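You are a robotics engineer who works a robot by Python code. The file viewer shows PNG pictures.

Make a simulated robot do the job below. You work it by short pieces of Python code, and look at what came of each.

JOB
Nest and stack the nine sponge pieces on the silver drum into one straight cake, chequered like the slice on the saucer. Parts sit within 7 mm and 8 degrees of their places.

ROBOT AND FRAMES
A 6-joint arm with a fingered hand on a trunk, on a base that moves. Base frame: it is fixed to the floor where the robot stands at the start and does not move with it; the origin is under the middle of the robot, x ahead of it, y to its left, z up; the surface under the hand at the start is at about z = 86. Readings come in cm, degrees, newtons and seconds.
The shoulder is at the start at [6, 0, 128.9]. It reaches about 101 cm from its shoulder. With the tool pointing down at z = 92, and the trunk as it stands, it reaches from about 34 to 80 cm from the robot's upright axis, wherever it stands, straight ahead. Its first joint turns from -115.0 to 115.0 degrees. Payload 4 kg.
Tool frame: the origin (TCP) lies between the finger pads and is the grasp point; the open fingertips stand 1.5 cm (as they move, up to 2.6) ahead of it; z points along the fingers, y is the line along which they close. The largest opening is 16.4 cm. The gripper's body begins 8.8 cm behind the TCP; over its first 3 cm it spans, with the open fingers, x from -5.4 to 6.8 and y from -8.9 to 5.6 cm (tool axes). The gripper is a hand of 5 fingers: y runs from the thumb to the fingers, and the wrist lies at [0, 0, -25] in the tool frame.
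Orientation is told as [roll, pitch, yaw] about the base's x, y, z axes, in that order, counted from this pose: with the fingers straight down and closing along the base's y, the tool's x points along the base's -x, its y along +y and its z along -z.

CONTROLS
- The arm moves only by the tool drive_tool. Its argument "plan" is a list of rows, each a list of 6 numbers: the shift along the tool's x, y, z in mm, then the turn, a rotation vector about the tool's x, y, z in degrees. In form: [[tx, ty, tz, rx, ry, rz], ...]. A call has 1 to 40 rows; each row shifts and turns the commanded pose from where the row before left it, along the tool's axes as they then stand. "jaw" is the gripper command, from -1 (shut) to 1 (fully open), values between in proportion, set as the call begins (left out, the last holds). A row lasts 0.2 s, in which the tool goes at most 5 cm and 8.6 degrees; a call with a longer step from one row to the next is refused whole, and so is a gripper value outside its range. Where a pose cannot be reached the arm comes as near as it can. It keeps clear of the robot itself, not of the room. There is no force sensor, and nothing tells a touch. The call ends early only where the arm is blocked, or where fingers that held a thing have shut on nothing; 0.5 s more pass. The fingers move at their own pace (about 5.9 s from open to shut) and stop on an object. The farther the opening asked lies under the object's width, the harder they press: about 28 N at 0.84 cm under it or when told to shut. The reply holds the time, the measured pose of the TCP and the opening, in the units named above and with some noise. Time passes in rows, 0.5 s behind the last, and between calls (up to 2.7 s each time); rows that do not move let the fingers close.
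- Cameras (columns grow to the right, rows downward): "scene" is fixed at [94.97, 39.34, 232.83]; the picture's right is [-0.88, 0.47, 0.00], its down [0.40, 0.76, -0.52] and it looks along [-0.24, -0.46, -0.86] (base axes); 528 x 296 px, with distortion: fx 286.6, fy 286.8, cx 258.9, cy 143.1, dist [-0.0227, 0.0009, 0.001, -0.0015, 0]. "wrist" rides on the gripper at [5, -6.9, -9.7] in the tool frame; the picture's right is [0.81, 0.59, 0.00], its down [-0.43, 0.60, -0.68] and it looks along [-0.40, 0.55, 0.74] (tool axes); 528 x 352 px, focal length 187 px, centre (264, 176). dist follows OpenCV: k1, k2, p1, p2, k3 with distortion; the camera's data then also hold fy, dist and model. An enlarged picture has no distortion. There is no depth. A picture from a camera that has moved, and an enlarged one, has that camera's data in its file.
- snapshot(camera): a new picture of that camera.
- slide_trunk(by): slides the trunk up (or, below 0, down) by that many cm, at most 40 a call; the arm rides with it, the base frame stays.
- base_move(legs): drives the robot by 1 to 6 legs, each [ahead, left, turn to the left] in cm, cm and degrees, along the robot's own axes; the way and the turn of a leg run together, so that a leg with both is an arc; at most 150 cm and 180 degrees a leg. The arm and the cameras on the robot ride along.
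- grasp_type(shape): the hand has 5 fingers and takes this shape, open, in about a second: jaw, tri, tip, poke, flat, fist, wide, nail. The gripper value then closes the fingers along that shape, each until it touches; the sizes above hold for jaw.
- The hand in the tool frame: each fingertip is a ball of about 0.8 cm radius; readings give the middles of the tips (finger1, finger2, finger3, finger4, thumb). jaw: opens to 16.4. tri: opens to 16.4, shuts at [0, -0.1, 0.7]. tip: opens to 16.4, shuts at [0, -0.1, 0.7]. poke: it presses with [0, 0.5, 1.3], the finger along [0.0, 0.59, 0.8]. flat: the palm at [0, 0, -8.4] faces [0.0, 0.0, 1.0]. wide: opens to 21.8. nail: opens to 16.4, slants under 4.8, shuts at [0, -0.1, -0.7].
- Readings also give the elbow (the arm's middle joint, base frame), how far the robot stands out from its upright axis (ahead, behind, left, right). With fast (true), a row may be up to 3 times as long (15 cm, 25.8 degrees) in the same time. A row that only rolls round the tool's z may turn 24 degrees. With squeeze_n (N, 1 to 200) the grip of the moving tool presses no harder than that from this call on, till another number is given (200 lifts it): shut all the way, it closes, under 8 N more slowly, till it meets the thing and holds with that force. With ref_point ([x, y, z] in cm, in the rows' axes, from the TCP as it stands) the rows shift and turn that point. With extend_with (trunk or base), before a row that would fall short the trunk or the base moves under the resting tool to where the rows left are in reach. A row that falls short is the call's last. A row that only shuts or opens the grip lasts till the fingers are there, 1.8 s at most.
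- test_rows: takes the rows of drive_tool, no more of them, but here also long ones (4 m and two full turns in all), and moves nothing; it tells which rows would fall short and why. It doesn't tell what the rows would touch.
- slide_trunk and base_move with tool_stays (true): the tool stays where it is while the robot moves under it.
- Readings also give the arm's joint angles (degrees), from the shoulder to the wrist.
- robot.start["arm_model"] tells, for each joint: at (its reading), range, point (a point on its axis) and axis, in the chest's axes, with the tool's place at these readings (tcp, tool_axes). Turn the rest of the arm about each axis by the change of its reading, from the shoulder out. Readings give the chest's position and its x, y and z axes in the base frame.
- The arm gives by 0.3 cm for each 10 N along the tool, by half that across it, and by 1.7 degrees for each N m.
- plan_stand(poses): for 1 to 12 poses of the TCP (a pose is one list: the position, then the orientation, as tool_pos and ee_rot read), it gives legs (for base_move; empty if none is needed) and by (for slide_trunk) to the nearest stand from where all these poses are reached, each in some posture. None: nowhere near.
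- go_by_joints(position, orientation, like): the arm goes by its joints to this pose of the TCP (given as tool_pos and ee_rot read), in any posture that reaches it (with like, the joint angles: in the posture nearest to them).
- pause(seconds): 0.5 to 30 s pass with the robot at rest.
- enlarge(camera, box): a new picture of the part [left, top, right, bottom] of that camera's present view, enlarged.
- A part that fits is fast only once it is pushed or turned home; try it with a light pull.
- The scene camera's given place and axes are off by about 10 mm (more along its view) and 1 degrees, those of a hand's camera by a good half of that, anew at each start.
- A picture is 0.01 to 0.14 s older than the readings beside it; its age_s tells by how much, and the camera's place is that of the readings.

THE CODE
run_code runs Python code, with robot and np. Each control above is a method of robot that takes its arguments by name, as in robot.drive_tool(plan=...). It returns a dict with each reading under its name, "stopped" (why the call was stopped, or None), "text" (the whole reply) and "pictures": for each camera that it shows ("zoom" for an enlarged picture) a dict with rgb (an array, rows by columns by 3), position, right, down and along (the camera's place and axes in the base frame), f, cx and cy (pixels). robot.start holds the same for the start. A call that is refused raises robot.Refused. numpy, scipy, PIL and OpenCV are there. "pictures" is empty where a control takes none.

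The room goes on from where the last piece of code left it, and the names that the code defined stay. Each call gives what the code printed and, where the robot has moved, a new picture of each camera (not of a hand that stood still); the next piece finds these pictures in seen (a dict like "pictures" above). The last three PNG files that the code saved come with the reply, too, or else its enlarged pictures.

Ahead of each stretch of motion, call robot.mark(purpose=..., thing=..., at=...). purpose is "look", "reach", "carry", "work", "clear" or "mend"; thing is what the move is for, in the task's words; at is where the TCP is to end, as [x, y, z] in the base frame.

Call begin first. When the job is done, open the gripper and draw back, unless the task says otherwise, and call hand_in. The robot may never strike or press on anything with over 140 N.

Request:
begin()

```text
The code runs in /workdir/runs/start0.
time_s: 0.0
tool_pos: [48.11, -19.58, 115.65]
ee_rot: [0.1, 0.0, 0.0]
finger_gap: 16.42
shape: jaw
fingertips: [[8.45, -2.8, 0.7], [5.3, 7.32, 0.72], [-5.31, 7.32, 0.77], [-8.5, -2.85, 0.72], [-0.02, -9.02, 0.77]]
joint angles: [24.9, 13.3, 0.0, 114.3, 0.0, 52.4, -114.9]
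elbow: [16.97, -4.79, 162.04]
trunk travel left (down, up): [-81.7, 17.3]
robot x, y, heading: [-0.07, 0.09, 0.2]
stands out: [57.8, 30.8, 30.8, 30.8]
chest position: [0.16, 0.0, 128.83]
chest axes: [[1.0, 0.0, -0.001], [0.0, 1.0, -0.0002], [0.001, 0.0002, 1.0]]
at 0 s; pictures: scene, wrist
```

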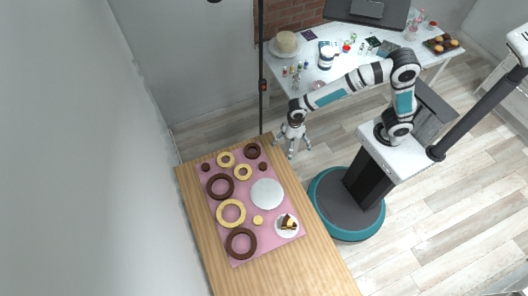

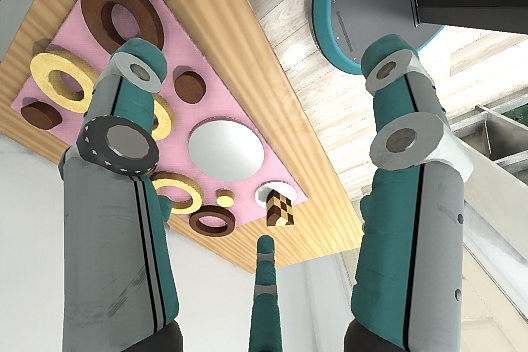

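```python
from PIL import Image
import cv2
print(robot.start.keys())
for k,v in robot.start.items():
    if k not in('pictures','text'): print(k,v)
for c,p in robot.start['pictures'].items():
    print(c,{k:v for k,v in p.items() if k!='rgb'})
z=robot.enlarge(camera='scene',box=[185,130,325,275]); Z1=z['pictures']['zoom']
print({k:v for k,v in Z1.items() if k!='rgb'},Z1['rgb'].shape)
z=robot.enlarge(camera='scene',box=[262,200,312,250]); Z2=z['pictures']['zoom']
z=robot.enlarge(camera='wrist',box=[240,170,320,240]); Z3=z['pictures']['zoom']
```

```text
dict_keys(['stopped', 'text', 'time_s', 'tool_pos', 'ee_rot', 'finger_gap', 'shape', 'fingertips', 'joint angles', 'elbow', 'trunk travel left (down, up)', 'robot x, y, heading', 'stands out', 'chest position', 'chest axes', 'pictures', 'arm_model'])
stopped None
time_s 0.0
tool_pos [48.11, -19.58, 115.65]
ee_rot [0.1, 0.0, 0.0]
finger_gap 16.42
shape jaw
fingertips [[8.45, -2.8, 0.7], [5.3, 7.32, 0.72], [-5.31, 7.32, 0.77], [-8.5, -2.85, 0.72], [-0.02, -9.02, 0.77]]
joint angles [24.9, 13.3, 0.0, 114.3, 0.0, 52.4, -114.9]
elbow [16.97, -4.79, 162.04]
trunk travel left (down, up) [-81.7, 17.3]
robot x, y, heading [-0.07, 0.09, 0.2]
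stands out [57.8, 30.8, 30.8, 30.8]
chest position [0.16, 0.0, 128.83]
chest axes [[1.0, 0.0, -0.001], [0.0, 1.0, -0.0002], [0.001, 0.0002, 1.0]]
arm_model {'at': [24.94, 13.26, 0.0, 114.32, -0.01, 52.42, -114.93], 'range': [[-112.0, 112.0], [-18.0, 155.0], [0.0, 0.0], [2.0, 147.0], [-164.0, 164.0], [-81.0, 81.0], [-172.0, 172.0]], 'point': [[5.88, -0.02, -9.96], [5.87, -0.02, 0.04], [8.06, -1.05, 10.34], [16.61, -5.04, 33.49], [28.06, -10.36, 28.7], [47.83, -19.55, 11.95], [47.84, -19.54, 4.95]], 'axis': [[0.001, 0.0002, -1.0], [0.4216, 0.9068, 0.0006], [0.0, 0.0, 0.0], [0.4216, 0.9068, 0.0006], [0.7193, -0.334, -0.6092], [0.4215, 0.9068, 0.0005], [0.001, 0.0001, -1.0]], 'slides': [False, False, False, False, False, False, False], 'tcp': [47.86, -19.54, -13.05], 'tool_axes': [[-1.0, 0.0001, -0.001], [0.0001, 1.0, 0.0001], [0.001, 0.0001, -1.0]]}
scene {'position': array([ 94.97,  39.34, 232.83]), 'right': array([-0.8848,  0.4659,  0.    ]), 'down': array([ 0.3985,  0.7568, -0.5181]), 'along': array([-0.2414, -0.4584, -0.8553]), 'f': 286.6, 'cx': 258.9, 'cy': 143.1, 'fy': 286.8, 'dist': array([-0.0227,  0.0009,  0.001 , -0.0015,  0.    ]), 'model': 'radial', 'age_s': 0.031}
wrist {'position': array([ 43.12, -26.52, 125.33]), 'right': array([-0.8094,  0.5872, -0.    ]), 'down': array([0.4325, 0.5961, 0.6765]), 'along': array([ 0.3973,  0.5475, -0.7365]), 'f': 187.0, 'cx': 264.0, 'cy': 176.0, 'age_s': 0.021}
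{'position': array([ 94.97,  39.34, 232.83]), 'right': array([-0.8848,  0.4659,  0.    ]), 'down': array([ 0.3985,  0.7568, -0.5181]), 'along': array([-0.2414, -0.4584, -0.8553]), 'f': 583.1, 'cx': 271.5, 'cy': 26.5, 'age_s': 0.031} (296, 528, 3)
at 0 s; pictures: 002_zoom.png, 003_zoom.png, 004_zoom.png
```

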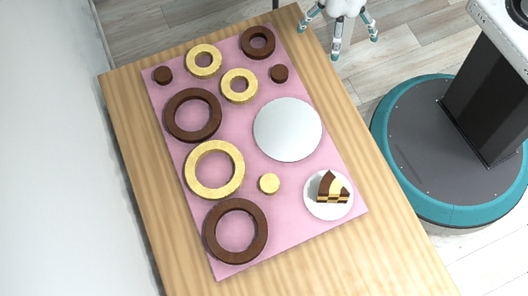

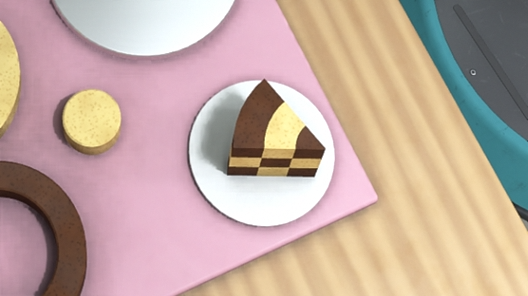

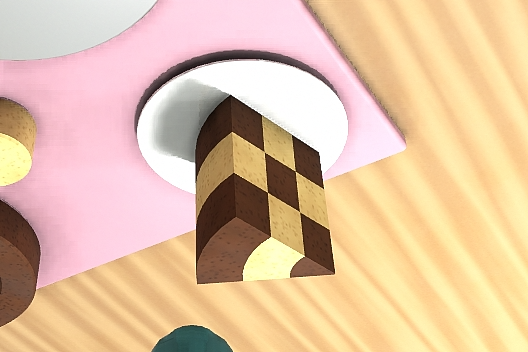

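```python
def zoom(cam,box):
    return robot.enlarge(camera=cam,box=list(box))['pictures']['zoom']
def ray(p,u,v):
    x=(np.asarray(u,float)-p['cx'])/p['f']; y=(np.asarray(v,float)-p['cy'])/p.get('fy',p['f'])
    return np.multiply.outer(x,p['right'])+np.multiply.outer(y,p['down'])+np.asarray(p['along'])
def hit(p,u,v,z):
    d=ray(p,u,v); o=np.asarray(p['position'])
    t=(z-o[2])/d[...,2]
    return o+d*t[...,None]
def proj(p,X):
    d=np.asarray(X,float)-p['position']
    x=d@p['right']/(d@p['along']); y=d@p['down']/(d@p['along'])
    if 'dist' in p:
        k1,k2,p1,p2,k3=p['dist']; r2=x*x+y*y; s=1+k1*r2+k2*r2*r2
        x,y=x*s+2*p1*x*y+p2*(r2+2*x*x), y*s+p1*(r2+2*y*y)+2*p2*x*y
    return np.stack([p['cx']+p['f']*x,p['cy']+p.get('fy',p['f'])*y],-1)
def mosaic(cam,box,scale=6):
    # stitched pinhole image
    W,H=(528,296) if cam=='scene' else (528,352)
    w,h=W/scale,H/scale
    tiles=[]
    xs=np.linspace(box[0],box[2]-w,max(1,int(np.ceil((box[2]-box[0]-w)/(w*0.9)))+1))
    ys=np.linspace(box[1],box[3]-h,max(1,int(np.ceil((box[3]-box[1]-h)/(h*0.9)))+1))
    for y in ys:
        for x in xs:
            tiles.append(zoom(cam,[float(x),float(y),float(x+w),float(y+h)]))
    t0=tiles[0]; f=t0['f']
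    cx=max(t['cx'] for t in tiles); cy=max(t['cy'] for t in tiles)
    OW=int(cx-min(t['cx'] for t in tiles)+W); OH=int(cy-min(t['cy'] for t in tiles)+H)
    out=np.zeros((OH,OW,3),np.uint8)
    for t in tiles:
        s=f/t['f']
        M=np.array([[s,0,cx-s*t['cx']],[0,s,cy-s*t['cy']]])
        im=cv2.warpAffine(t['rgb'],M,(OW,OH)); m=cv2.warpAffine(np.full((H,W),255,np.uint8),M,(OW,OH))==255
        out[m]=im[m]
    return dict(rgb=out,position=t0['position'],right=t0['right'],down=t0['down'],along=t0['along'],f=f,cx=cx,cy=cy)
S0=mosaic('scene',[190,132,312,275])
print(S0['rgb'].shape,S0['f'],S0['cx'],S0['cy'])
Image.fromarray(S0['rgb']).save('s0.png')
W0=mosaic('wrist',[0,0,320,250],4)
print(W0['rgb'].shape,W0['f'],W0['cx'],W0['cy'])
Image.fromarray(W0['rgb']).save('w0.png')
```

```text
(854, 732, 3) 1719.9 413.4 66.9
(1000, 1280, 3) 747.9 1056.0 704.0
at 0 s; pictures: s0.png, w0.png
```

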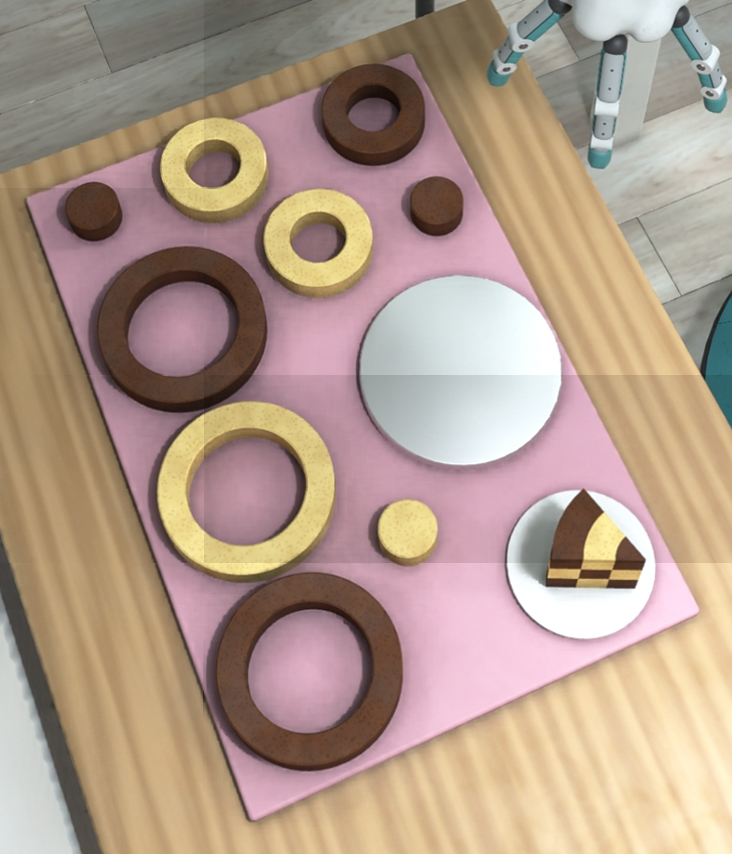

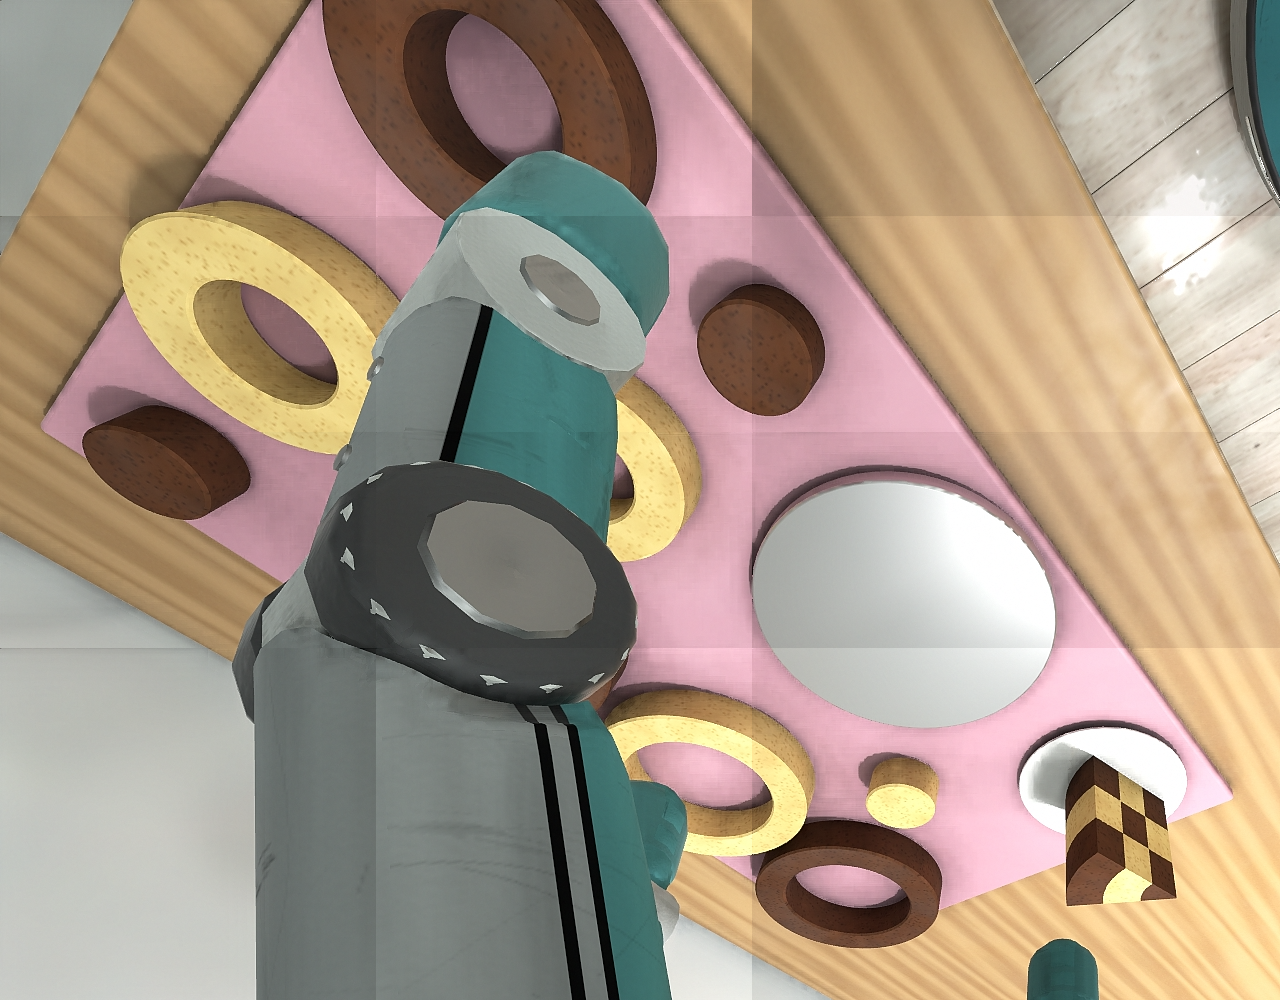

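```python
def tri(obs):
    A=np.zeros((3,3));b=np.zeros(3)
    for p,u,v in obs:
        d=ray(p,u,v);d/=np.linalg.norm(d);M=np.eye(3)-np.outer(d,d);A+=M;b+=M@p['position']
    X=np.linalg.solve(A,b)
    return X,[np.round(proj(p,X)-[u,v],1) for p,u,v in obs]
print(tri([(S0,26,198),(W0,41,428)]))
print(tri([(S0,698,609),(W0,1233,797)]))
print(tri([(S0,436.5,200.5),(W0,756,355)]))
print(tri([(S0,92,206),(W0,147,469)]))
print(tri([(S0,407.5,529),(W0,900,806)]))
print(tri([(S0,644,562),(W0,1176,897)]))
print(tri([(S0,584,489),(W0,1067,905)]))
def topview(p,z,x0=35,x1=95,y0=-40,y1=45,s=12):
    ys=np.arange(y1,y0,-1/s); xs=np.arange(x1,x0,-1/s)
    Y,X=np.meshgrid(ys,xs)
    P=np.stack([X,Y,np.full_like(X,z)],-1)
    uv=proj(p,P).astype(np.float32)
    uv[((P-p['position'])@p['along'])<1]=-10
    im=cv2.remap(p['rgb'],uv[...,0],uv[...,1],cv2.INTER_LINEAR)
    for x in range(int(np.ceil(x0/5)*5),int(x1),5):
        r=int((x1-x)*s); im[r,::4]=(0,0,255); cv2.putText(im,str(x),(0,r),0,.4,(255,0,0),1)
    for y in range(int(np.ceil(y0/5)*5),int(y1),5):
        c=int((y1-y)*s)
        if c<im.shape[1]: im[::4,c]=(0,0,255); cv2.putText(im,str(y),(c,12),0,.4,(255,0,0),1)
    return im
Image.fromarray(topview(S0,89.5,x0=36)).save('a.png')
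Image.fromarray(topview(W0,89.5,x0=36)).save('b.png')
```

```text
(array([ 93.11189124, -43.40807786,  88.01109437]), [array([-3.9, -7.4]), array([26.1,  7.2])])
(array([57.93725723, 18.64573921, 86.90338461]), [array([-6.9,  0.5]), array([7.4, 0.1])])
(array([ 59.97578907, -24.48653682,  89.82242659]), [array([-9.9, -6.3]), array([25.8,  7.2])])
(array([ 88.09787886, -38.50569658,  90.53830986]), [array([-5. , -8.6]), array([29.2,  7.6])])
(array([76.70882303,  1.81694588, 90.00349543]), [array([-9.9, -3.6]), array([12.3,  0.5])])
(array([62.17945334, 14.86443528, 96.38218799]), [array([-7.6,  0. ]), array([8.7, 0.4])])
(array([64.99762485,  7.66677238, 99.72749506]), [array([-21.4,  -2.9]), array([27.3,  1.4])])
at 0 s; pictures: a.png, b.png
```

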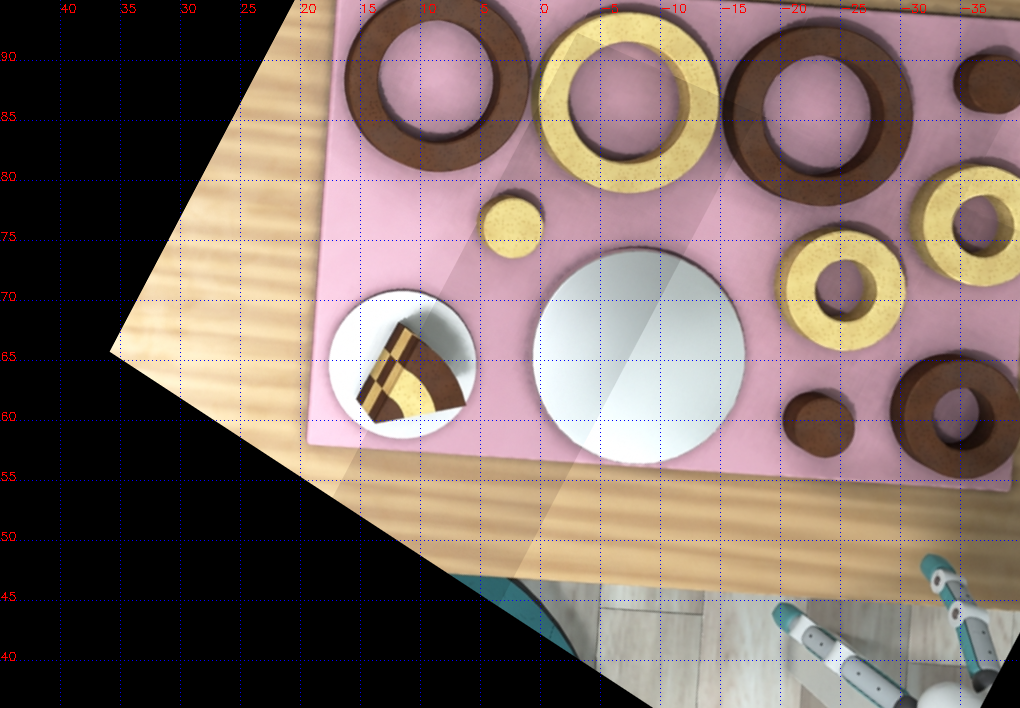

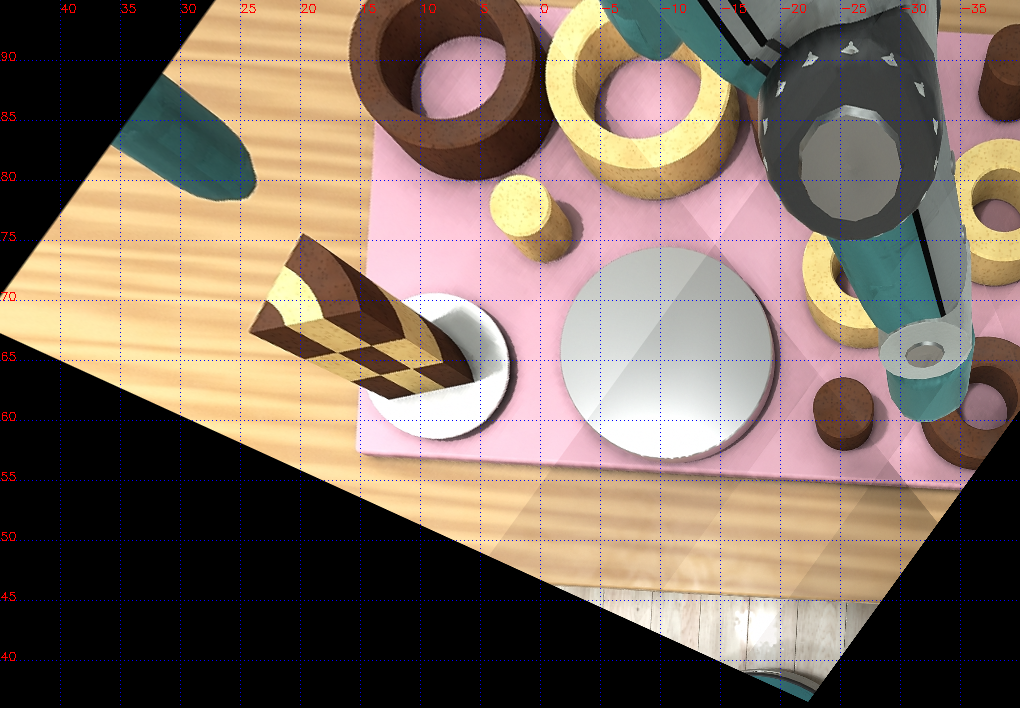

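```python
SH=mosaic('scene',[255,95,395,250])
Image.fromarray(SH['rgb']).save('a.png')
WH=mosaic('wrist',[200,0,528,352],3)
Image.fromarray(WH['rgb']).save('b.png')
SF=mosaic('scene',[100,0,528,296],3)
Image.fromarray(SF['rgb']).save('c.png')
print(robot.plan_stand(poses=[[88.5,8,89,0,0,0],[88,-39,89,0,0,0],[88.5,8,100,0,0,0],[88,-39,100,0,0,0],[60,-24,89,0,0,0],[65,-9,106,0,0,0]]))
```

```text
{'stopped': None, 'text': 'legs: [[22.5, 0.0, 0.0]]\nby: -10.0', 'legs': [[22.5, 0.0, 0.0]], 'by': -10.0, 'pictures': {}}
at 0 s; pictures: scene, wrist, a.png, b.png, c.png
```

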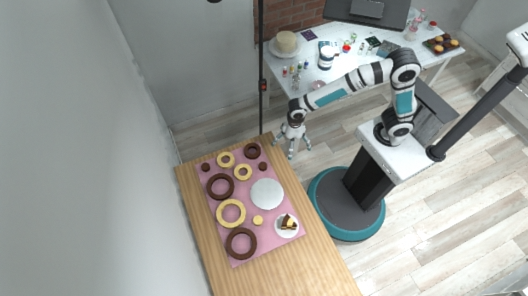

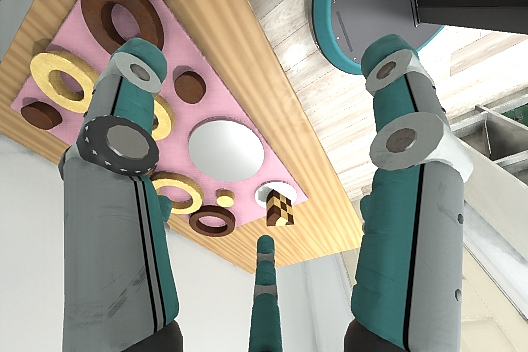

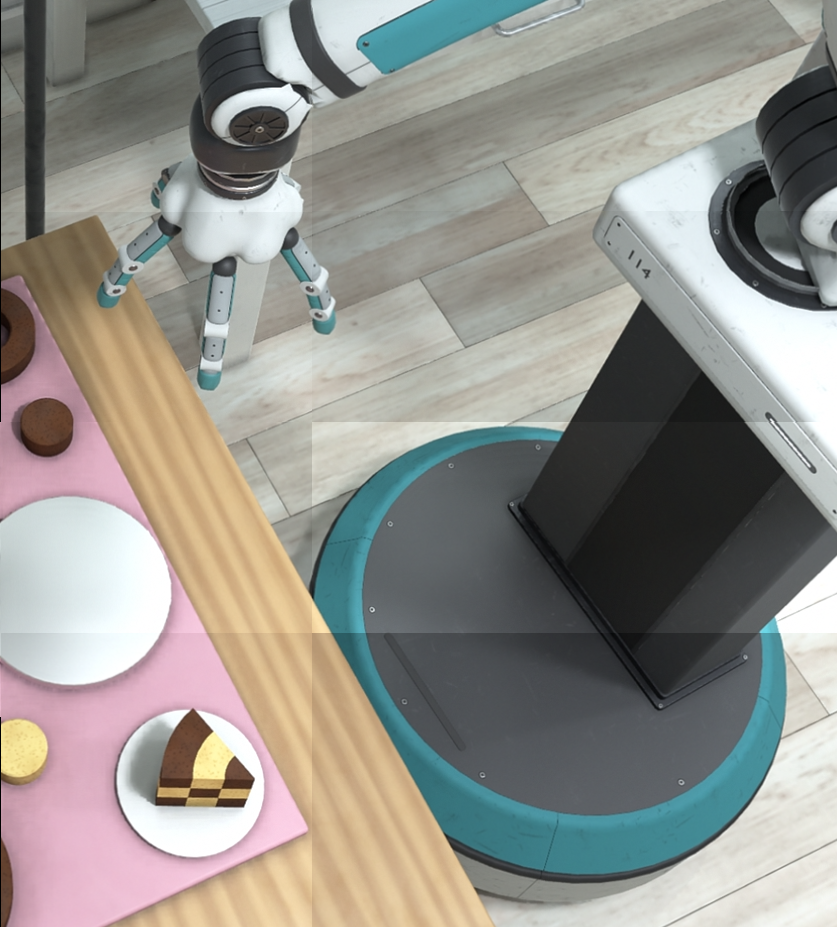

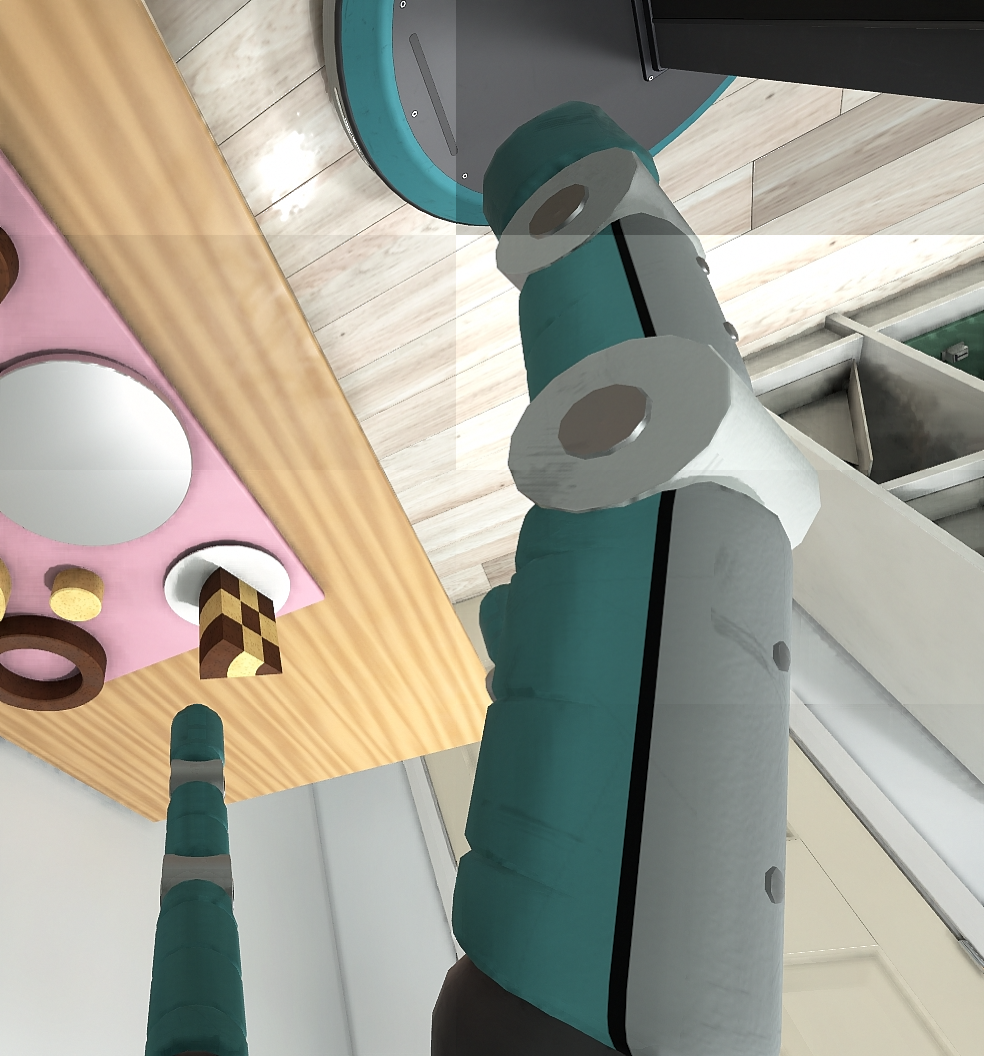

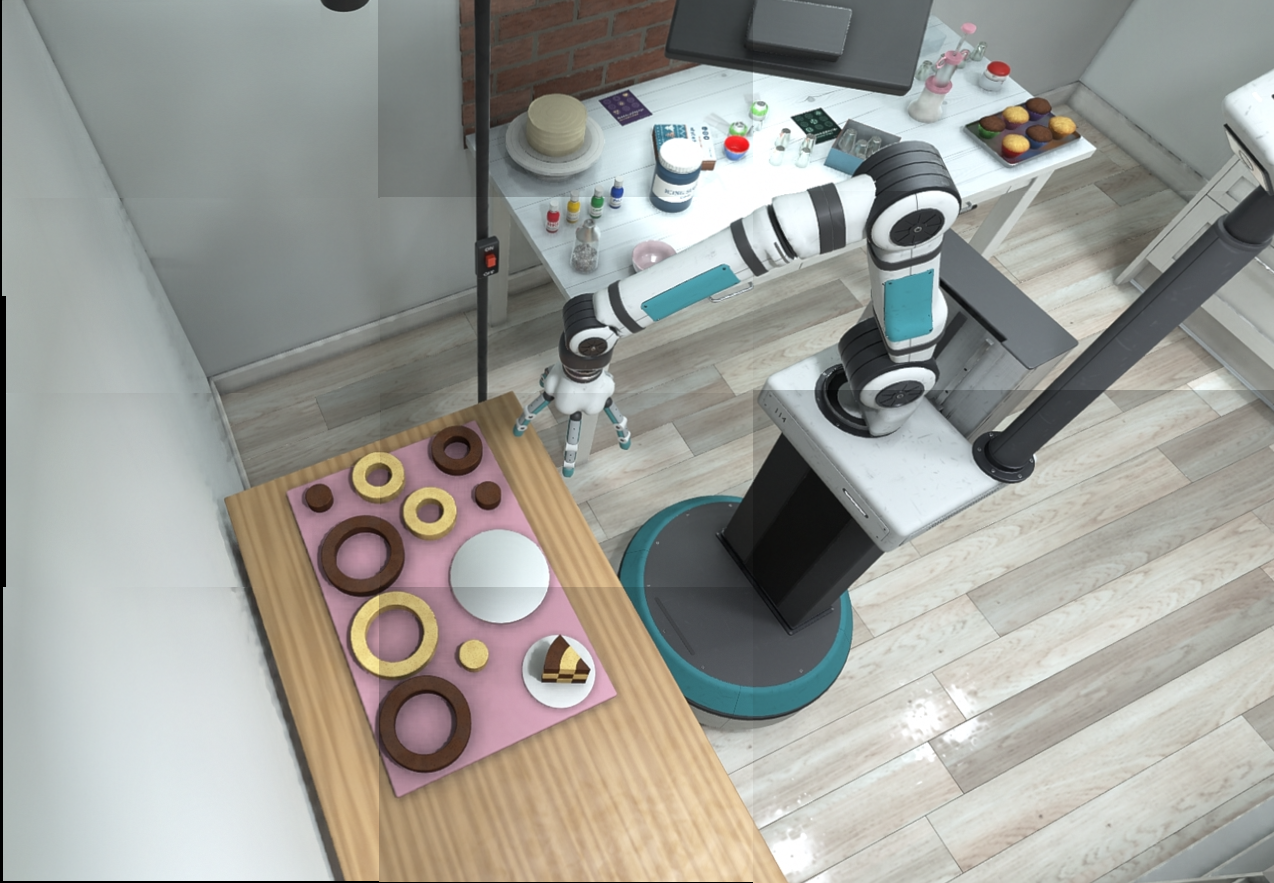

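```python
from scipy.spatial.transform import Rotation as Rot
from scipy.optimize import least_squares
from scipy.ndimage import map_coordinates, gaussian_filter
R0=np.diag([-1.,1,-1])
def Rtool(e): return Rot.from_euler('xyz',e,degrees=True).as_matrix()@R0
def corr(p,c):
    # c: shift (cam axes, cm), rotvec (cam axes, deg)
    A=np.stack([p['right'],p['down'],p['along']],1)
    U,_,Vt=np.linalg.svd(A);A=U@Vt
    B=A@Rot.from_rotvec(np.radians(c[3:6])).as_matrix()
    q=dict(p);q['position']=p['position']+A@c[:3];q['right'],q['down'],q['along']=B.T
    return q
def circ(c,z,r,a): return np.stack([c[0]+r*np.cos(a),c[1]+r*np.sin(a),np.full_like(a,z)],-1)
def feat(p):
    if 'F' not in p:
        p['F']=gaussian_filter(np.log(p['rgb'].astype(np.float32)+25),(0.8,0.8,0))
    return p['F']
def edges(p,q,c,z,r,a,w=5,thr=0.03):
    F=feat(p)
    uv=proj(q,circ(c,z,r,a)); t=proj(q,circ(c,z,r,a+1e-3))-uv; t/=np.linalg.norm(t,axis=1)[:,None]
    n=np.stack([t[:,1],-t[:,0]],1)
    s=np.arange(-w-1,w+1.01,0.25)
    prof=0
    for k in(-1.5,0,1.5):
        P=uv[:,None]+n[:,None]*s[None,:,None]+k*t[:,None]
        prof=prof+np.stack([map_coordinates(F[...,i],[P[...,1],P[...,0]],order=1,mode='nearest') for i in range(3)],-1)/3
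    g=np.linalg.norm(prof[:,4:]-prof[:,:-4],axis=-1); ss=s[2:-2]
    j=g.argmax(1); gm=g.max(1)
    H,W=F.shape[:2]
    ok=(j>1)&(j<len(ss)-2)&(gm>thr)&(uv[:,0]>w+3)&(uv[:,0]<W-w-3)&(uv[:,1]>w+3)&(uv[:,1]<H-w-3)
    ok&=((circ(c,z,r,a)-q['position'])@q['along'])>2
    # centroid refine
    wt=np.clip(g-0.7*gm[:,None],0,None)*(np.abs(ss[None]-ss[j][:,None])<2)
    so=(wt*ss).sum(1)/(wt.sum(1)+1e-9)
    pts=uv+n*so[:,None]
    if 'mask' in p:
        ii=np.clip(pts.round().astype(int),0,[W-1,H-1]); ok&=p['mask'][ii[:,1],ii[:,0]]
    return pts[ok]
# coarse point bundle
pts=[((26,198),(41,428),'m'),((698,609),(1233,797),'m'),((436.5,200.5),(756,355),'t'),((92,206),(147,469),'t'),((407.5,529),(900,806),'t'),((644,562),(1176,897),'s'),((584,489),(1067,905),'x')]
T0=np.array(robot.start['tool_pos']);Rt=Rtool(robot.start['ee_rot'])
tips=T0+np.array(robot.start['fingertips'])@Rt.T
print(tips); print(proj(SH,tips)); print(proj(WH,tips)); print(proj(W0,tips))
```

```text
[[ 39.66       -22.37877401 114.94511415]
 [ 42.81       -12.25875451 114.9427769 ]
 [ 53.42       -12.25866725 114.89277698]
 [ 56.61       -22.42873902 114.92502691]
 [ 48.13       -28.59864236 114.86425831]]
[[266.09284315 196.30574864]
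 [299.7146359  304.00537168]
 [185.45997953 358.41237545]
 [ 87.44447024 276.79581716]
 [140.51941414 181.46493205]]
[[ 535.60436167  130.48094626]
 [ 507.47504388  577.0158157 ]
 [ 193.07197418  696.81304444]
 [-120.97383317  573.35845158]
 [-153.67458874  124.88488621]]
[[1514.15956871  173.95097114]
 [1476.65213998  769.35733386]
 [1057.42936262  929.09409152]
 [ 638.68295628  764.48063101]
 [ 595.08000549  166.48922516]]
at 0 s; pictures: none, as the robot has not moved
```

```python
tipsS=np.array([[324,325],[209,379],[109,297.]])
def res(x):
    cs,cw=x[:6],x[6:12]; X=x[12:].reshape(-1,3)
    s,w,sh=corr(S0,cs),corr(W0,cw),corr(SH,cs)
    r=[cs/[1,1,1.5,1,1,1],cw/.6]
    for (a,b,_),P in zip(pts[:6],X):
        r+=[(proj(s,P)-a)/2,(proj(w,P)-b)/3]
    r.append((proj(sh,tips[1:4])-tipsS).ravel()/2)
    r.append([(X[0,2]-X[1,2])/.1,(X[2,2]-X[3,2])/.1,(X[2,2]-X[4,2])/.1])
    return np.concatenate(r)
x0=np.r_[np.zeros(12),np.concatenate([tri([(S0,*a),(W0,*b)])[0] for a,b,_ in pts[:6]])]
o=least_squares(res,x0);print(o.cost,o.x[:12].round(2));print(o.x[12:].reshape(-1,3).round(2))
cs,cw=o.x[:6].copy(),o.x[6:12].copy()
s=corr(S0,cs)
px=dict(D1=(436.5,200.5),D2=(407.5,529),D3=(92,206),M1=(317.5,237.5),M2=(373.5,108.5),M3=(213,164),L1=(309,671.5),L2=(246,488),L3=(181.5,324))
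for k,v in px.items(): print(k,hit(s,*v,o.x[12:].reshape(-1,3)[2,2]).round(2))
print(hit(s,460,370,87.7))
w=corr(WH,cw)
print(hit(w,np.array([146,300,480]),np.array([0,300,655]),86))
print(hit(w,np.array([146,300,480]),np.array([0,300,655]),20))
print(hit(corr(SF,cs),np.array([514,225,786]),np.array([391,498,880]),86))
```

```text
1.3530822826573474 [-0.39 -0.31  0.64  0.52 -0.58 -0.29 -0.13 -0.02 -0.13  0.21 -0.32 -0.03]
[[ 94.09 -44.98  88.  ]
 [ 58.17  16.43  88.  ]
 [ 60.42 -25.82  90.66]
 [ 88.97 -40.02  90.66]
 [ 76.82   0.21  90.67]
 [ 62.3   12.83  97.14]]
D1 [ 60.44 -25.81  90.66]
D2 [76.78  0.22 90.66]
D3 [ 88.97 -39.95  90.66]
M1 [ 71.85 -27.45  90.66]
M2 [ 61.21 -37.31  90.66]
M3 [ 77.26 -38.85  90.66]
L1 [88.97  6.81 90.66]
L2 [87.28 -9.12 90.66]
L3 [ 86.25 -25.33  90.66]
[ 65.72320067 -11.15844319  87.7       ]
[[ 44.84240767 -28.68351605  86.        ]
 [ 45.83122767 -10.65301752  86.        ]
 [ 48.77475023  38.93851469  86.        ]]
[[ 47.64988709 -32.03779336  20.        ]
 [ 50.29486263  16.19163957  20.        ]
 [ 58.16843438 148.84307302  20.        ]]
[[ 43.39320595 -46.57419682  86.        ]
 [105.15244089 -50.39357555  86.        ]
 [ 49.6535805   51.82643492  86.        ]]
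at 0 s; pictures: none, as the robot has not moved
```

```python
PAR=dict(cs=cs.copy(),cw=cw.copy(),zm=np.array([87.8]),h=np.array([2.85]),rD=np.array([2.45]),rM=np.array([5.0,2.65]),rL=np.array([7.5,5.2]),drum=np.array([65.9,-10.8,88.9,8.9]))
for k,v in px.items(): PAR[k]=hit(s,*v,90.66)[:2]
def cakemask(p):
    if 'CM' not in p:
        h=cv2.cvtColor(cv2.GaussianBlur(p['rgb'],(3,3),0),cv2.COLOR_RGB2HSV).astype(int)
        p['CM']=((h[...,0]<33)|(h[...,0]>175))&(h[...,1]>55)
    return p['CM']
def geom(P,k):
    # centre, z bottom, z top, radii
    if k=='drum': return P[k][:2],P['zm'][0],P[k][2],P[k][3:4]
    zb=P[k][2] if len(P[k])>2 else P['zm'][0]
    return P[k][:2],zb,zb+P['h'][0],P['r'+k[0]]
def vcam(P,v):
    q=corr(v['p'],P['cs'] if v['cam']=='s' else P['cw'])
    if v['id'] in P: q=corr(q,P[v['id']])
    return q
def visible(P,names,q,X):
    d=q['position']-X; ok=np.ones(len(X),bool)
    for k in names:
        c,zb,zt,r=geom(P,k)
        for z in np.linspace(zb+0.25,zt,8):
            t=(z-X[:,2])/d[:,2]; Y=X+d*t[:,None]; rr=np.linalg.norm(Y[:,:2]-c,axis=1)
            ok&=~((z-X[:,2]>0.2)&(rr<r[0]+0.02)&(rr>(r[1]-0.02 if len(r)>1 else -1)))
    return ok
def extract(P,v,w):
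    q=vcam(P,v);p=v['p'];obs=[];CM=cakemask(p);H,W=CM.shape
    for k in v['names']:
        c,zb,zt,rs=geom(P,k)
        for i,r in enumerate(rs):
            for top in(1,0):
                if k=='drum' and not top: continue
                if not top and k in v.get('nobottom',()): continue
                z=zt if top else zb
                a=np.linspace(0,2*np.pi,int(30+r*10),endpoint=False)
                X=circ(c,z,r,a); ok=visible(P,v['names'],q,X)
                if not top:
                    ok&=np.linalg.norm(proj(q,X)-proj(q,circ(c,zt,r,a)),axis=1)>1.5*w
                    nrm=np.stack([np.cos(a),np.sin(a)],1)*(1 if i==0 else -1); d=q['position']-X
                    ok&=((d[:,:2]*nrm).sum(1)/np.linalg.norm(d,axis=1)**2*q['f']*P['h'][0])>1.3*w
                if k!='drum':
                    Xi=circ(c,zt,r+(-.4 if i==0 else .4),a) if top else circ(c,zb+.8,r,a)
                    ii=np.clip(np.nan_to_num(proj(q,Xi)).round(),0,[W-1,H-1]).astype(int); ok&=CM[ii[:,1],ii[:,0]]
                if ok.sum()<4: continue
                e=edges(p,q,c,z,r,a[ok],w)
                if len(e)>3: obs.append((k,i,top,e))
    v['obs']=obs
def vres(P,v):
    q=vcam(P,v);out=[]
    for k,i,top,e in v['obs']:
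        c,zb,zt,rs=geom(P,k);z=zt if top else zb
        f=lambda du,dv: np.linalg.norm(hit(q,e[:,0]+du,e[:,1]+dv,z)[:,:2]-c,axis=1)-rs[i]
        f0=f(0,0); g=np.hypot(f(.5,0)-f0,f(0,.5)-f0)*2
        out.append(f0/g/v.get('sig',1.0)*(1 if top else .6))
    return np.concatenate(out) if out else np.zeros(0)
TIPOBS=[(SH,tips[1:4].copy(),tipsS)]
def solve(P,views,free,verbose=True):
    sz=[len(P[k]) for k in free]
    def un(x):
        Q=dict(P);i=0
        for k,n in zip(free,sz): Q[k]=x[i:i+n];i+=n
        return Q
    def f(x):
        Q=un(x); r=np.concatenate([vres(Q,v) for v in views])
        r=np.sign(r)*np.sqrt(np.log1p(r*r))*0.6
        pr=[Q['cs']/[1,1,1.5,1,1,1],Q['cw']/.6]
        for v in views:
            if v['id'] in Q: pr.append(Q[v['id']]/[.04,.04,.04,.07,.07,.07])
        for p,X,uv in TIPOBS: pr.append((proj(corr(p,Q['cs']),X)-uv).ravel()/3)
        return np.concatenate([r]+pr)
    o=least_squares(f,np.concatenate([P[k] for k in free]),max_nfev=25)
    P.update(un(o.x))
    sd=un(np.sqrt(np.diag(np.linalg.pinv(o.jac.T@o.jac))))
    if verbose:
        print('cost',o.cost,len(o.fun))
        for k in free: print(k,P[k].round(2),'+-',sd[k].round(2))
def draw(P,v,fn):
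    im=v['p']['rgb'].copy();q=vcam(P,v)
    for k in v['names']:
        c,zb,zt,rs=geom(P,k)
        for r in rs:
            for z in(zb,zt):
                X=circ(c,z,r,np.linspace(0,2*np.pi,90));X=X[visible(P,v['names'],q,X)&(((X-q['position'])@q['along'])>1)]
                for u in proj(q,X): cv2.circle(im,(int(round(u[0])),int(round(u[1]))),1,(0,0,255),-1)
    for k,i,top,e in v.get('obs',[]):
        for u in e: cv2.circle(im,(int(round(u[0])),int(round(u[1]))),1,(0,255,0),-1)
    Image.fromarray(im).save(fn)
ALL=list(px)+['drum']
V=[dict(id='v0',cam='s',p=S0,names=list(ALL),sig=.6),dict(id='v1',cam='w',p=W0,names=[k for k in ALL if k!='L3'])]
PAR['v1']=np.zeros(6)
free=['cs','cw','zm','h','rD','rM','rL','v1']+ALL
for it,(ws,ww) in enumerate([(5,10),(4,6),(3,4)]):
    extract(PAR,V[0],ws);extract(PAR,V[1],ww);solve(PAR,V,free,it==2)
draw(PAR,V[0],'a.png');draw(PAR,V[1],'b.png')
```

```text
cost 112.65598224083593 2648
cs [-0.47 -0.91  0.55  0.25 -0.55 -0.4 ] +- [0.53 0.29 1.24 0.1  0.22 0.35]
cw [-0.11 -0.04 -0.23  0.19 -0.16 -0.04] +- [0.17 0.59 0.23 0.08 0.28 0.31]
zm [88.2] +- [0.7]
h [2.5] +- [0.03]
rD [2.47] +- [0.03]
rM [4.95 2.58] +- [0.05 0.03]
rL [7.46 5.07] +- [0.08 0.05]
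v1 [-0. -0. -0.  0. -0. -0.] +- [0.04 0.04 0.04 0.07 0.07 0.07]
D1 [ 60.51 -25.69] +- [0.23 0.33]
D2 [76.79  0.32] +- [0.3  0.32]
D3 [ 89.1  -39.81] +- [0.42 0.5 ]
M1 [ 71.88 -27.33] +- [0.27 0.36]
M2 [ 61.33 -37.22] +- [0.27 0.41]
M3 [ 77.34 -38.69] +- [0.34 0.46]
L1 [88.81  6.58] +- [0.4  0.39]
L2 [87.27 -9.16] +- [0.36 0.36]
L3 [ 86.31 -25.32] +- [0.36 0.41]
drum [ 65.92 -10.73  89.17   8.88] +- [0.23 0.28 0.69 0.09]
at 0 s; pictures: a.png, b.png
```

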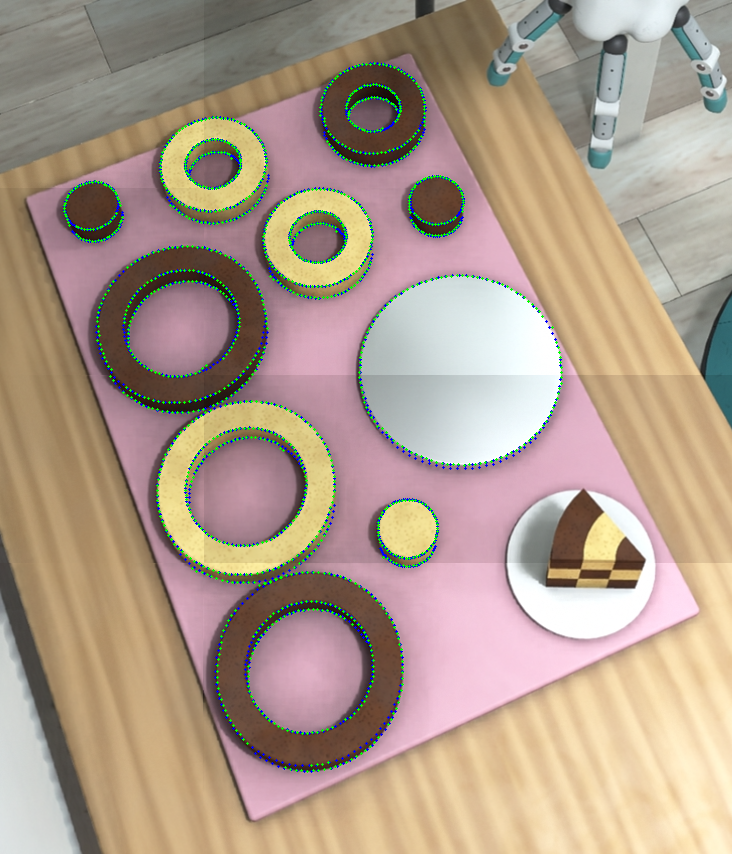

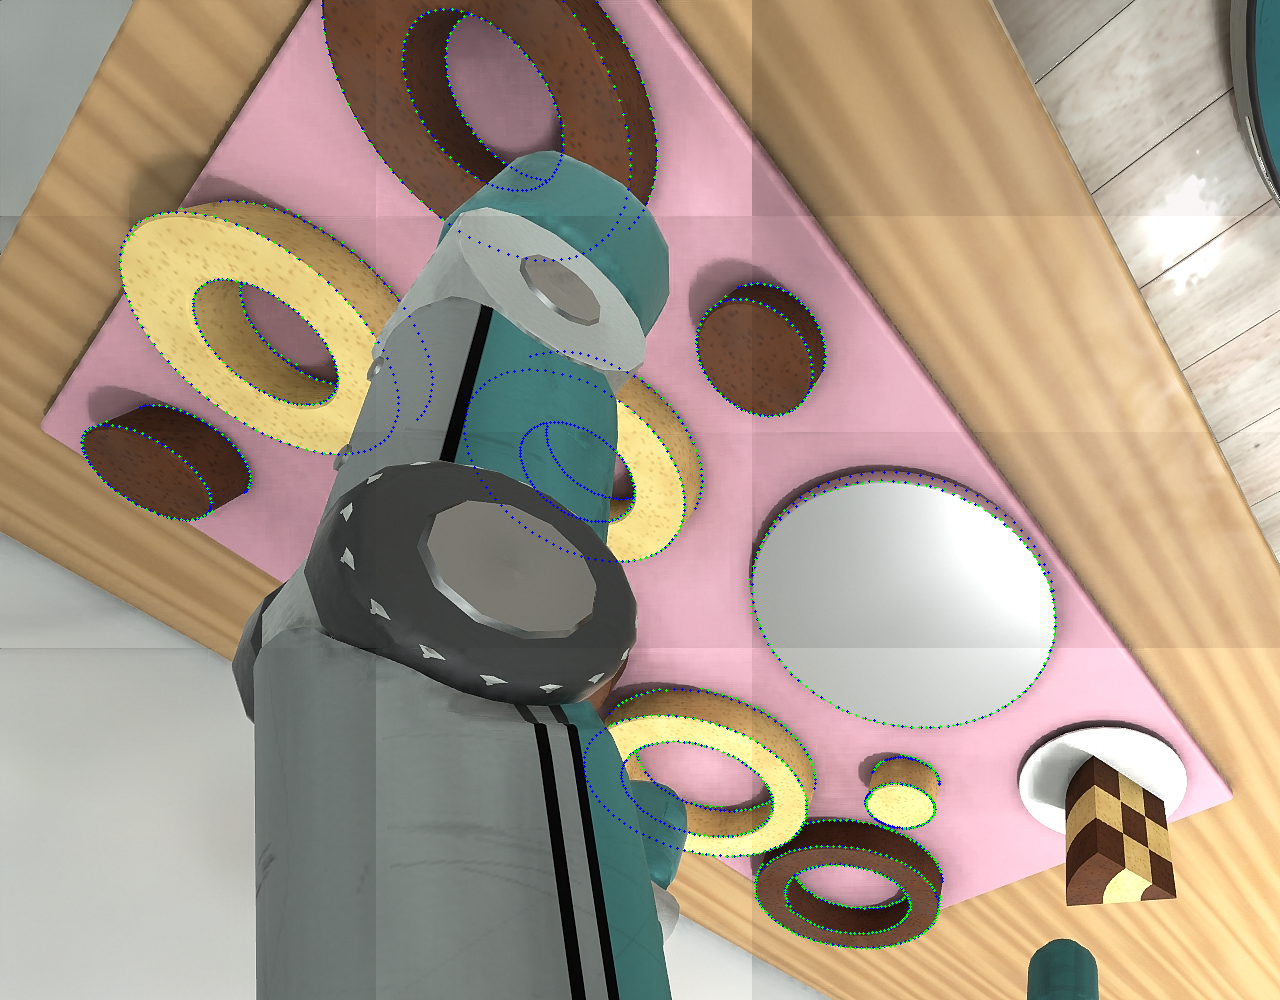

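```python
ST=mosaic('scene',[300,0,528,170],5)
Image.fromarray(ST['rgb']).save('a.png')
print(hit(corr(SH,PAR['cs']),235,360,0),hit(corr(SF,PAR['cs']),np.array([570,1097]),np.array([310,150]),80))
for i in range(5):
    r=robot.snapshot(camera='wrist');p=r['pictures']['wrist'];print(list(r.keys()),p['position'],p['along'],p['right'])
print(robot.test_rows(plan=[[-(73.6-48.1)*10,(-23.8+19.6)*10,262,0,0,0],[0,0,-120,0,0,0],[0,464,0,0,0,0],[0,0,130,0,0,0]])['text'])
```

```text
[  7.62113304 -62.38199891   0.        ] [[  19.14914977  -63.68826999   80.        ]
 [-131.76109122  -46.50346778   80.        ]]
['stopped', 'text', 'taken', 'pictures'] [ 43.12 -26.52 125.33] [ 0.3973  0.5475 -0.7365] [-0.8094  0.5872 -0.    ]
['stopped', 'text', 'taken', 'pictures'] [ 43.12 -26.52 125.33] [ 0.3973  0.5475 -0.7365] [-0.8094  0.5872 -0.    ]
['stopped', 'text', 'taken', 'pictures'] [ 43.12 -26.52 125.33] [ 0.3973  0.5475 -0.7365] [-0.8094  0.5872 -0.    ]
['stopped', 'text', 'taken', 'pictures'] [ 43.12 -26.52 125.33] [ 0.3973  0.5475 -0.7365] [-0.8094  0.5872 -0.    ]
['stopped', 'text', 'taken', 'pictures'] [ 43.12 -26.52 125.33] [ 0.3973  0.5475 -0.7365] [-0.8094  0.5872 -0.    ]
every row is in reach
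fingertips at the last pose, as now bent (base frame): [[65.0, 19.9, 87.8], [68.2, 30.0, 87.8], [78.8, 30.0, 87.8], [82.0, 19.9, 87.8], [73.5, 13.7, 87.8]]
at 0 s; pictures: scene, wrist, a.png
```

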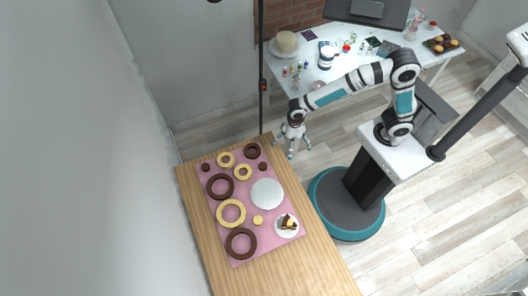

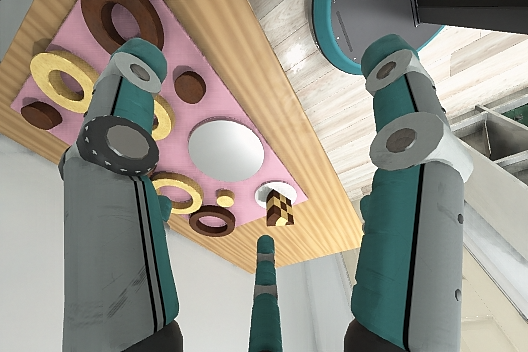

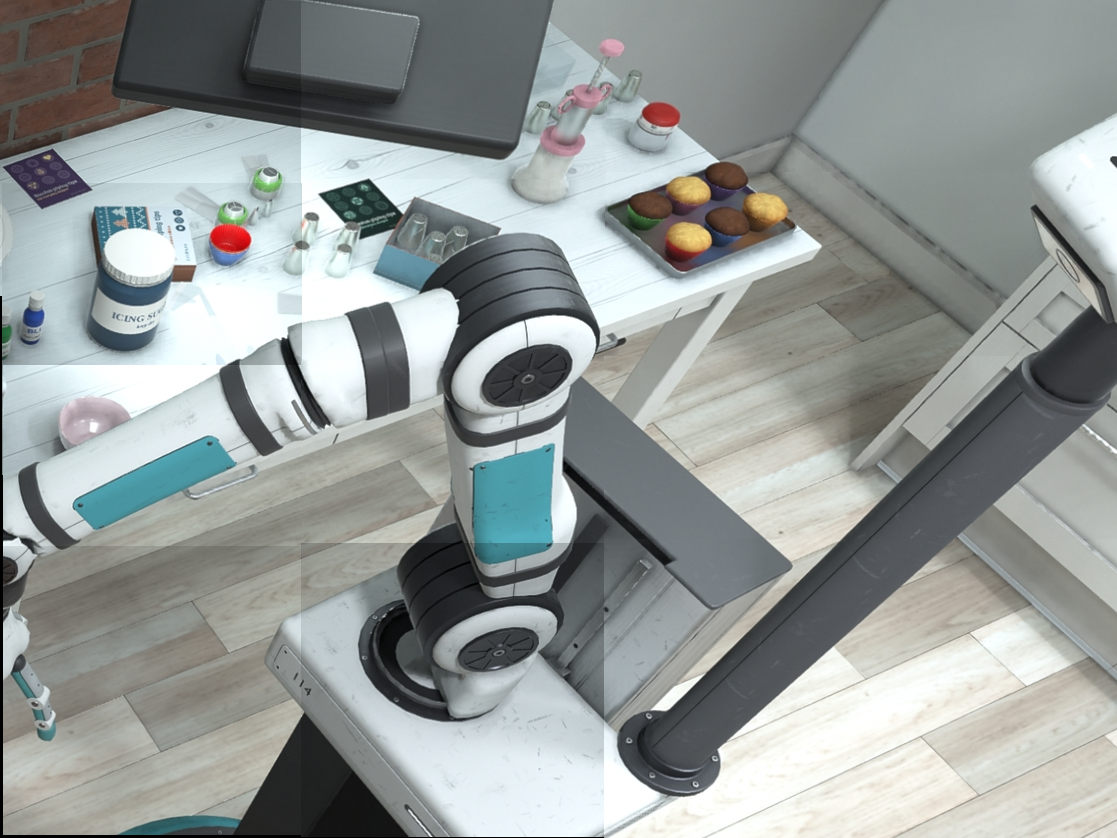

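```python
w=corr(W0,PAR['cw'])
o=(w['position']-T0)@Rt;print(o)
for uv,xo in(((559,289),.85),((508,569),.95),((562,250),0)):
    d=ray(w,*uv)@Rt; print(o+d*(xo-o[0])/d[0])
FA=np.radians([-18,54,126,198,270])
def clear(k,yaw,others,ro):
    R=Rtool([0,0,yaw]); t=np.stack([np.cos(FA),np.sin(FA),0*FA],1)*ro@R.T
    t=t[:,:2]+PAR[k][:2]
    return min(np.linalg.norm(t-PAR[j][:2],axis=1).min()-geom(PAR,j)[3][0]-.9 for j in others)
for order in (['D1','M1','L3','D2','M2','L2','D3','M3','L1'],):
  for i,k in enumerate(order):
    ro=PAR['r'+k[0]][0]+.8+.75
    print(k,[(y,round(clear(k,y,order[i+1:]+['drum'],ro),1)) for y in range(-36,37,6)])
```

```text
[ 5.00851383 -7.1418898  -9.83523907]
[ 0.85       -8.2255474  -3.18859729]
[ 0.95       -7.12754056 -6.01577584]
[ 0.         -8.71378761 -1.25811145]
D1 [(-36, np.float64(2.2)), (-30, np.float64(2.5)), (-24, np.float64(2.4)), (-18, np.float64(2.1)), (-12, np.float64(1.9)), (-6, np.float64(1.8)), (0, np.float64(1.7)), (6, np.float64(1.6)), (12, np.float64(1.6)), (18, np.float64(1.7)), (24, np.float64(1.8)), (30, np.float64(2.0)), (36, np.float64(2.2))]
M1 [(-36, np.float64(-0.1)), (-30, np.float64(0.1)), (-24, np.float64(0.5)), (-18, np.float64(1.0)), (-12, np.float64(1.4)), (-6, np.float64(1.3)), (0, np.float64(0.8)), (6, np.float64(0.4)), (12, np.float64(0.0)), (18, np.float64(-0.2)), (24, np.float64(-0.3)), (30, np.float64(-0.3)), (36, np.float64(-0.1))]
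L3 [(-36, np.float64(-1.2)), (-30, np.float64(-0.9)), (-24, np.float64(-0.5)), (-18, np.float64(0.1)), (-12, np.float64(0.8)), (-6, np.float64(1.6)), (0, np.float64(1.5)), (6, np.float64(0.7)), (12, np.float64(0.0)), (18, np.float64(-0.6)), (24, np.float64(-1.0)), (30, np.float64(-1.2)), (36, np.float64(-1.2))]
D2 [(-36, np.float64(1.3)), (-30, np.float64(1.2)), (-24, np.float64(1.2)), (-18, np.float64(1.2)), (-12, np.float64(1.4)), (-6, np.float64(1.5)), (0, np.float64(1.8)), (6, np.float64(2.0)), (12, np.float64(1.9)), (18, np.float64(1.8)), (24, np.float64(1.6)), (30, np.float64(1.4)), (36, np.float64(1.3))]
M2 [(-36, np.float64(4.6)), (-30, np.float64(5.0)), (-24, np.float64(5.5)), (-18, np.float64(5.1)), (-12, np.float64(4.7)), (-6, np.float64(4.3)), (0, np.float64(4.0)), (6, np.float64(3.8)), (12, np.float64(3.7)), (18, np.float64(3.8)), (24, np.float64(3.9)), (30, np.float64(4.2)), (36, np.float64(4.6))]
L2 [(-36, np.float64(-1.5)), (-30, np.float64(-1.1)), (-24, np.float64(-0.6)), (-18, np.float64(0.0)), (-12, np.float64(0.8)), (-6, np.float64(1.6)), (0, np.float64(0.9)), (6, np.float64(0.1)), (12, np.float64(-0.6)), (18, np.float64(-1.1)), (24, np.float64(-1.4)), (30, np.float64(-1.6)), (36, np.float64(-1.5))]
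D3 [(-36, np.float64(2.1)), (-30, np.float64(2.0)), (-24, np.float64(1.9)), (-18, np.float64(2.0)), (-12, np.float64(2.1)), (-6, np.float64(2.2)), (0, np.float64(2.4)), (6, np.float64(2.7)), (12, np.float64(3.0)), (18, np.float64(2.8)), (24, np.float64(2.5)), (30, np.float64(2.3)), (36, np.float64(2.1))]
M3 [(-36, np.float64(14.5)), (-30, np.float64(14.2)), (-24, np.float64(14.0)), (-18, np.float64(13.9)), (-12, np.float64(13.9)), (-6, np.float64(14.0)), (0, np.float64(14.1)), (6, np.float64(14.4)), (12, np.float64(14.7)), (18, np.float64(15.1)), (24, np.float64(15.3)), (30, np.float64(14.9)), (36, np.float64(14.5))]
L1 [(-36, np.float64(10.5)), (-30, np.float64(10.9)), (-24, np.float64(11.5)), (-18, np.float64(12.1)), (-12, np.float64(11.7)), (-6, np.float64(11.1)), (0, np.float64(10.6)), (6, np.float64(10.2)), (12, np.float64(10.0)), (18, np.float64(9.9)), (24, np.float64(9.9)), (30, np.float64(10.1)), (36, np.float64(10.5))]
at 0 s; pictures: none, as the robot has not moved
```

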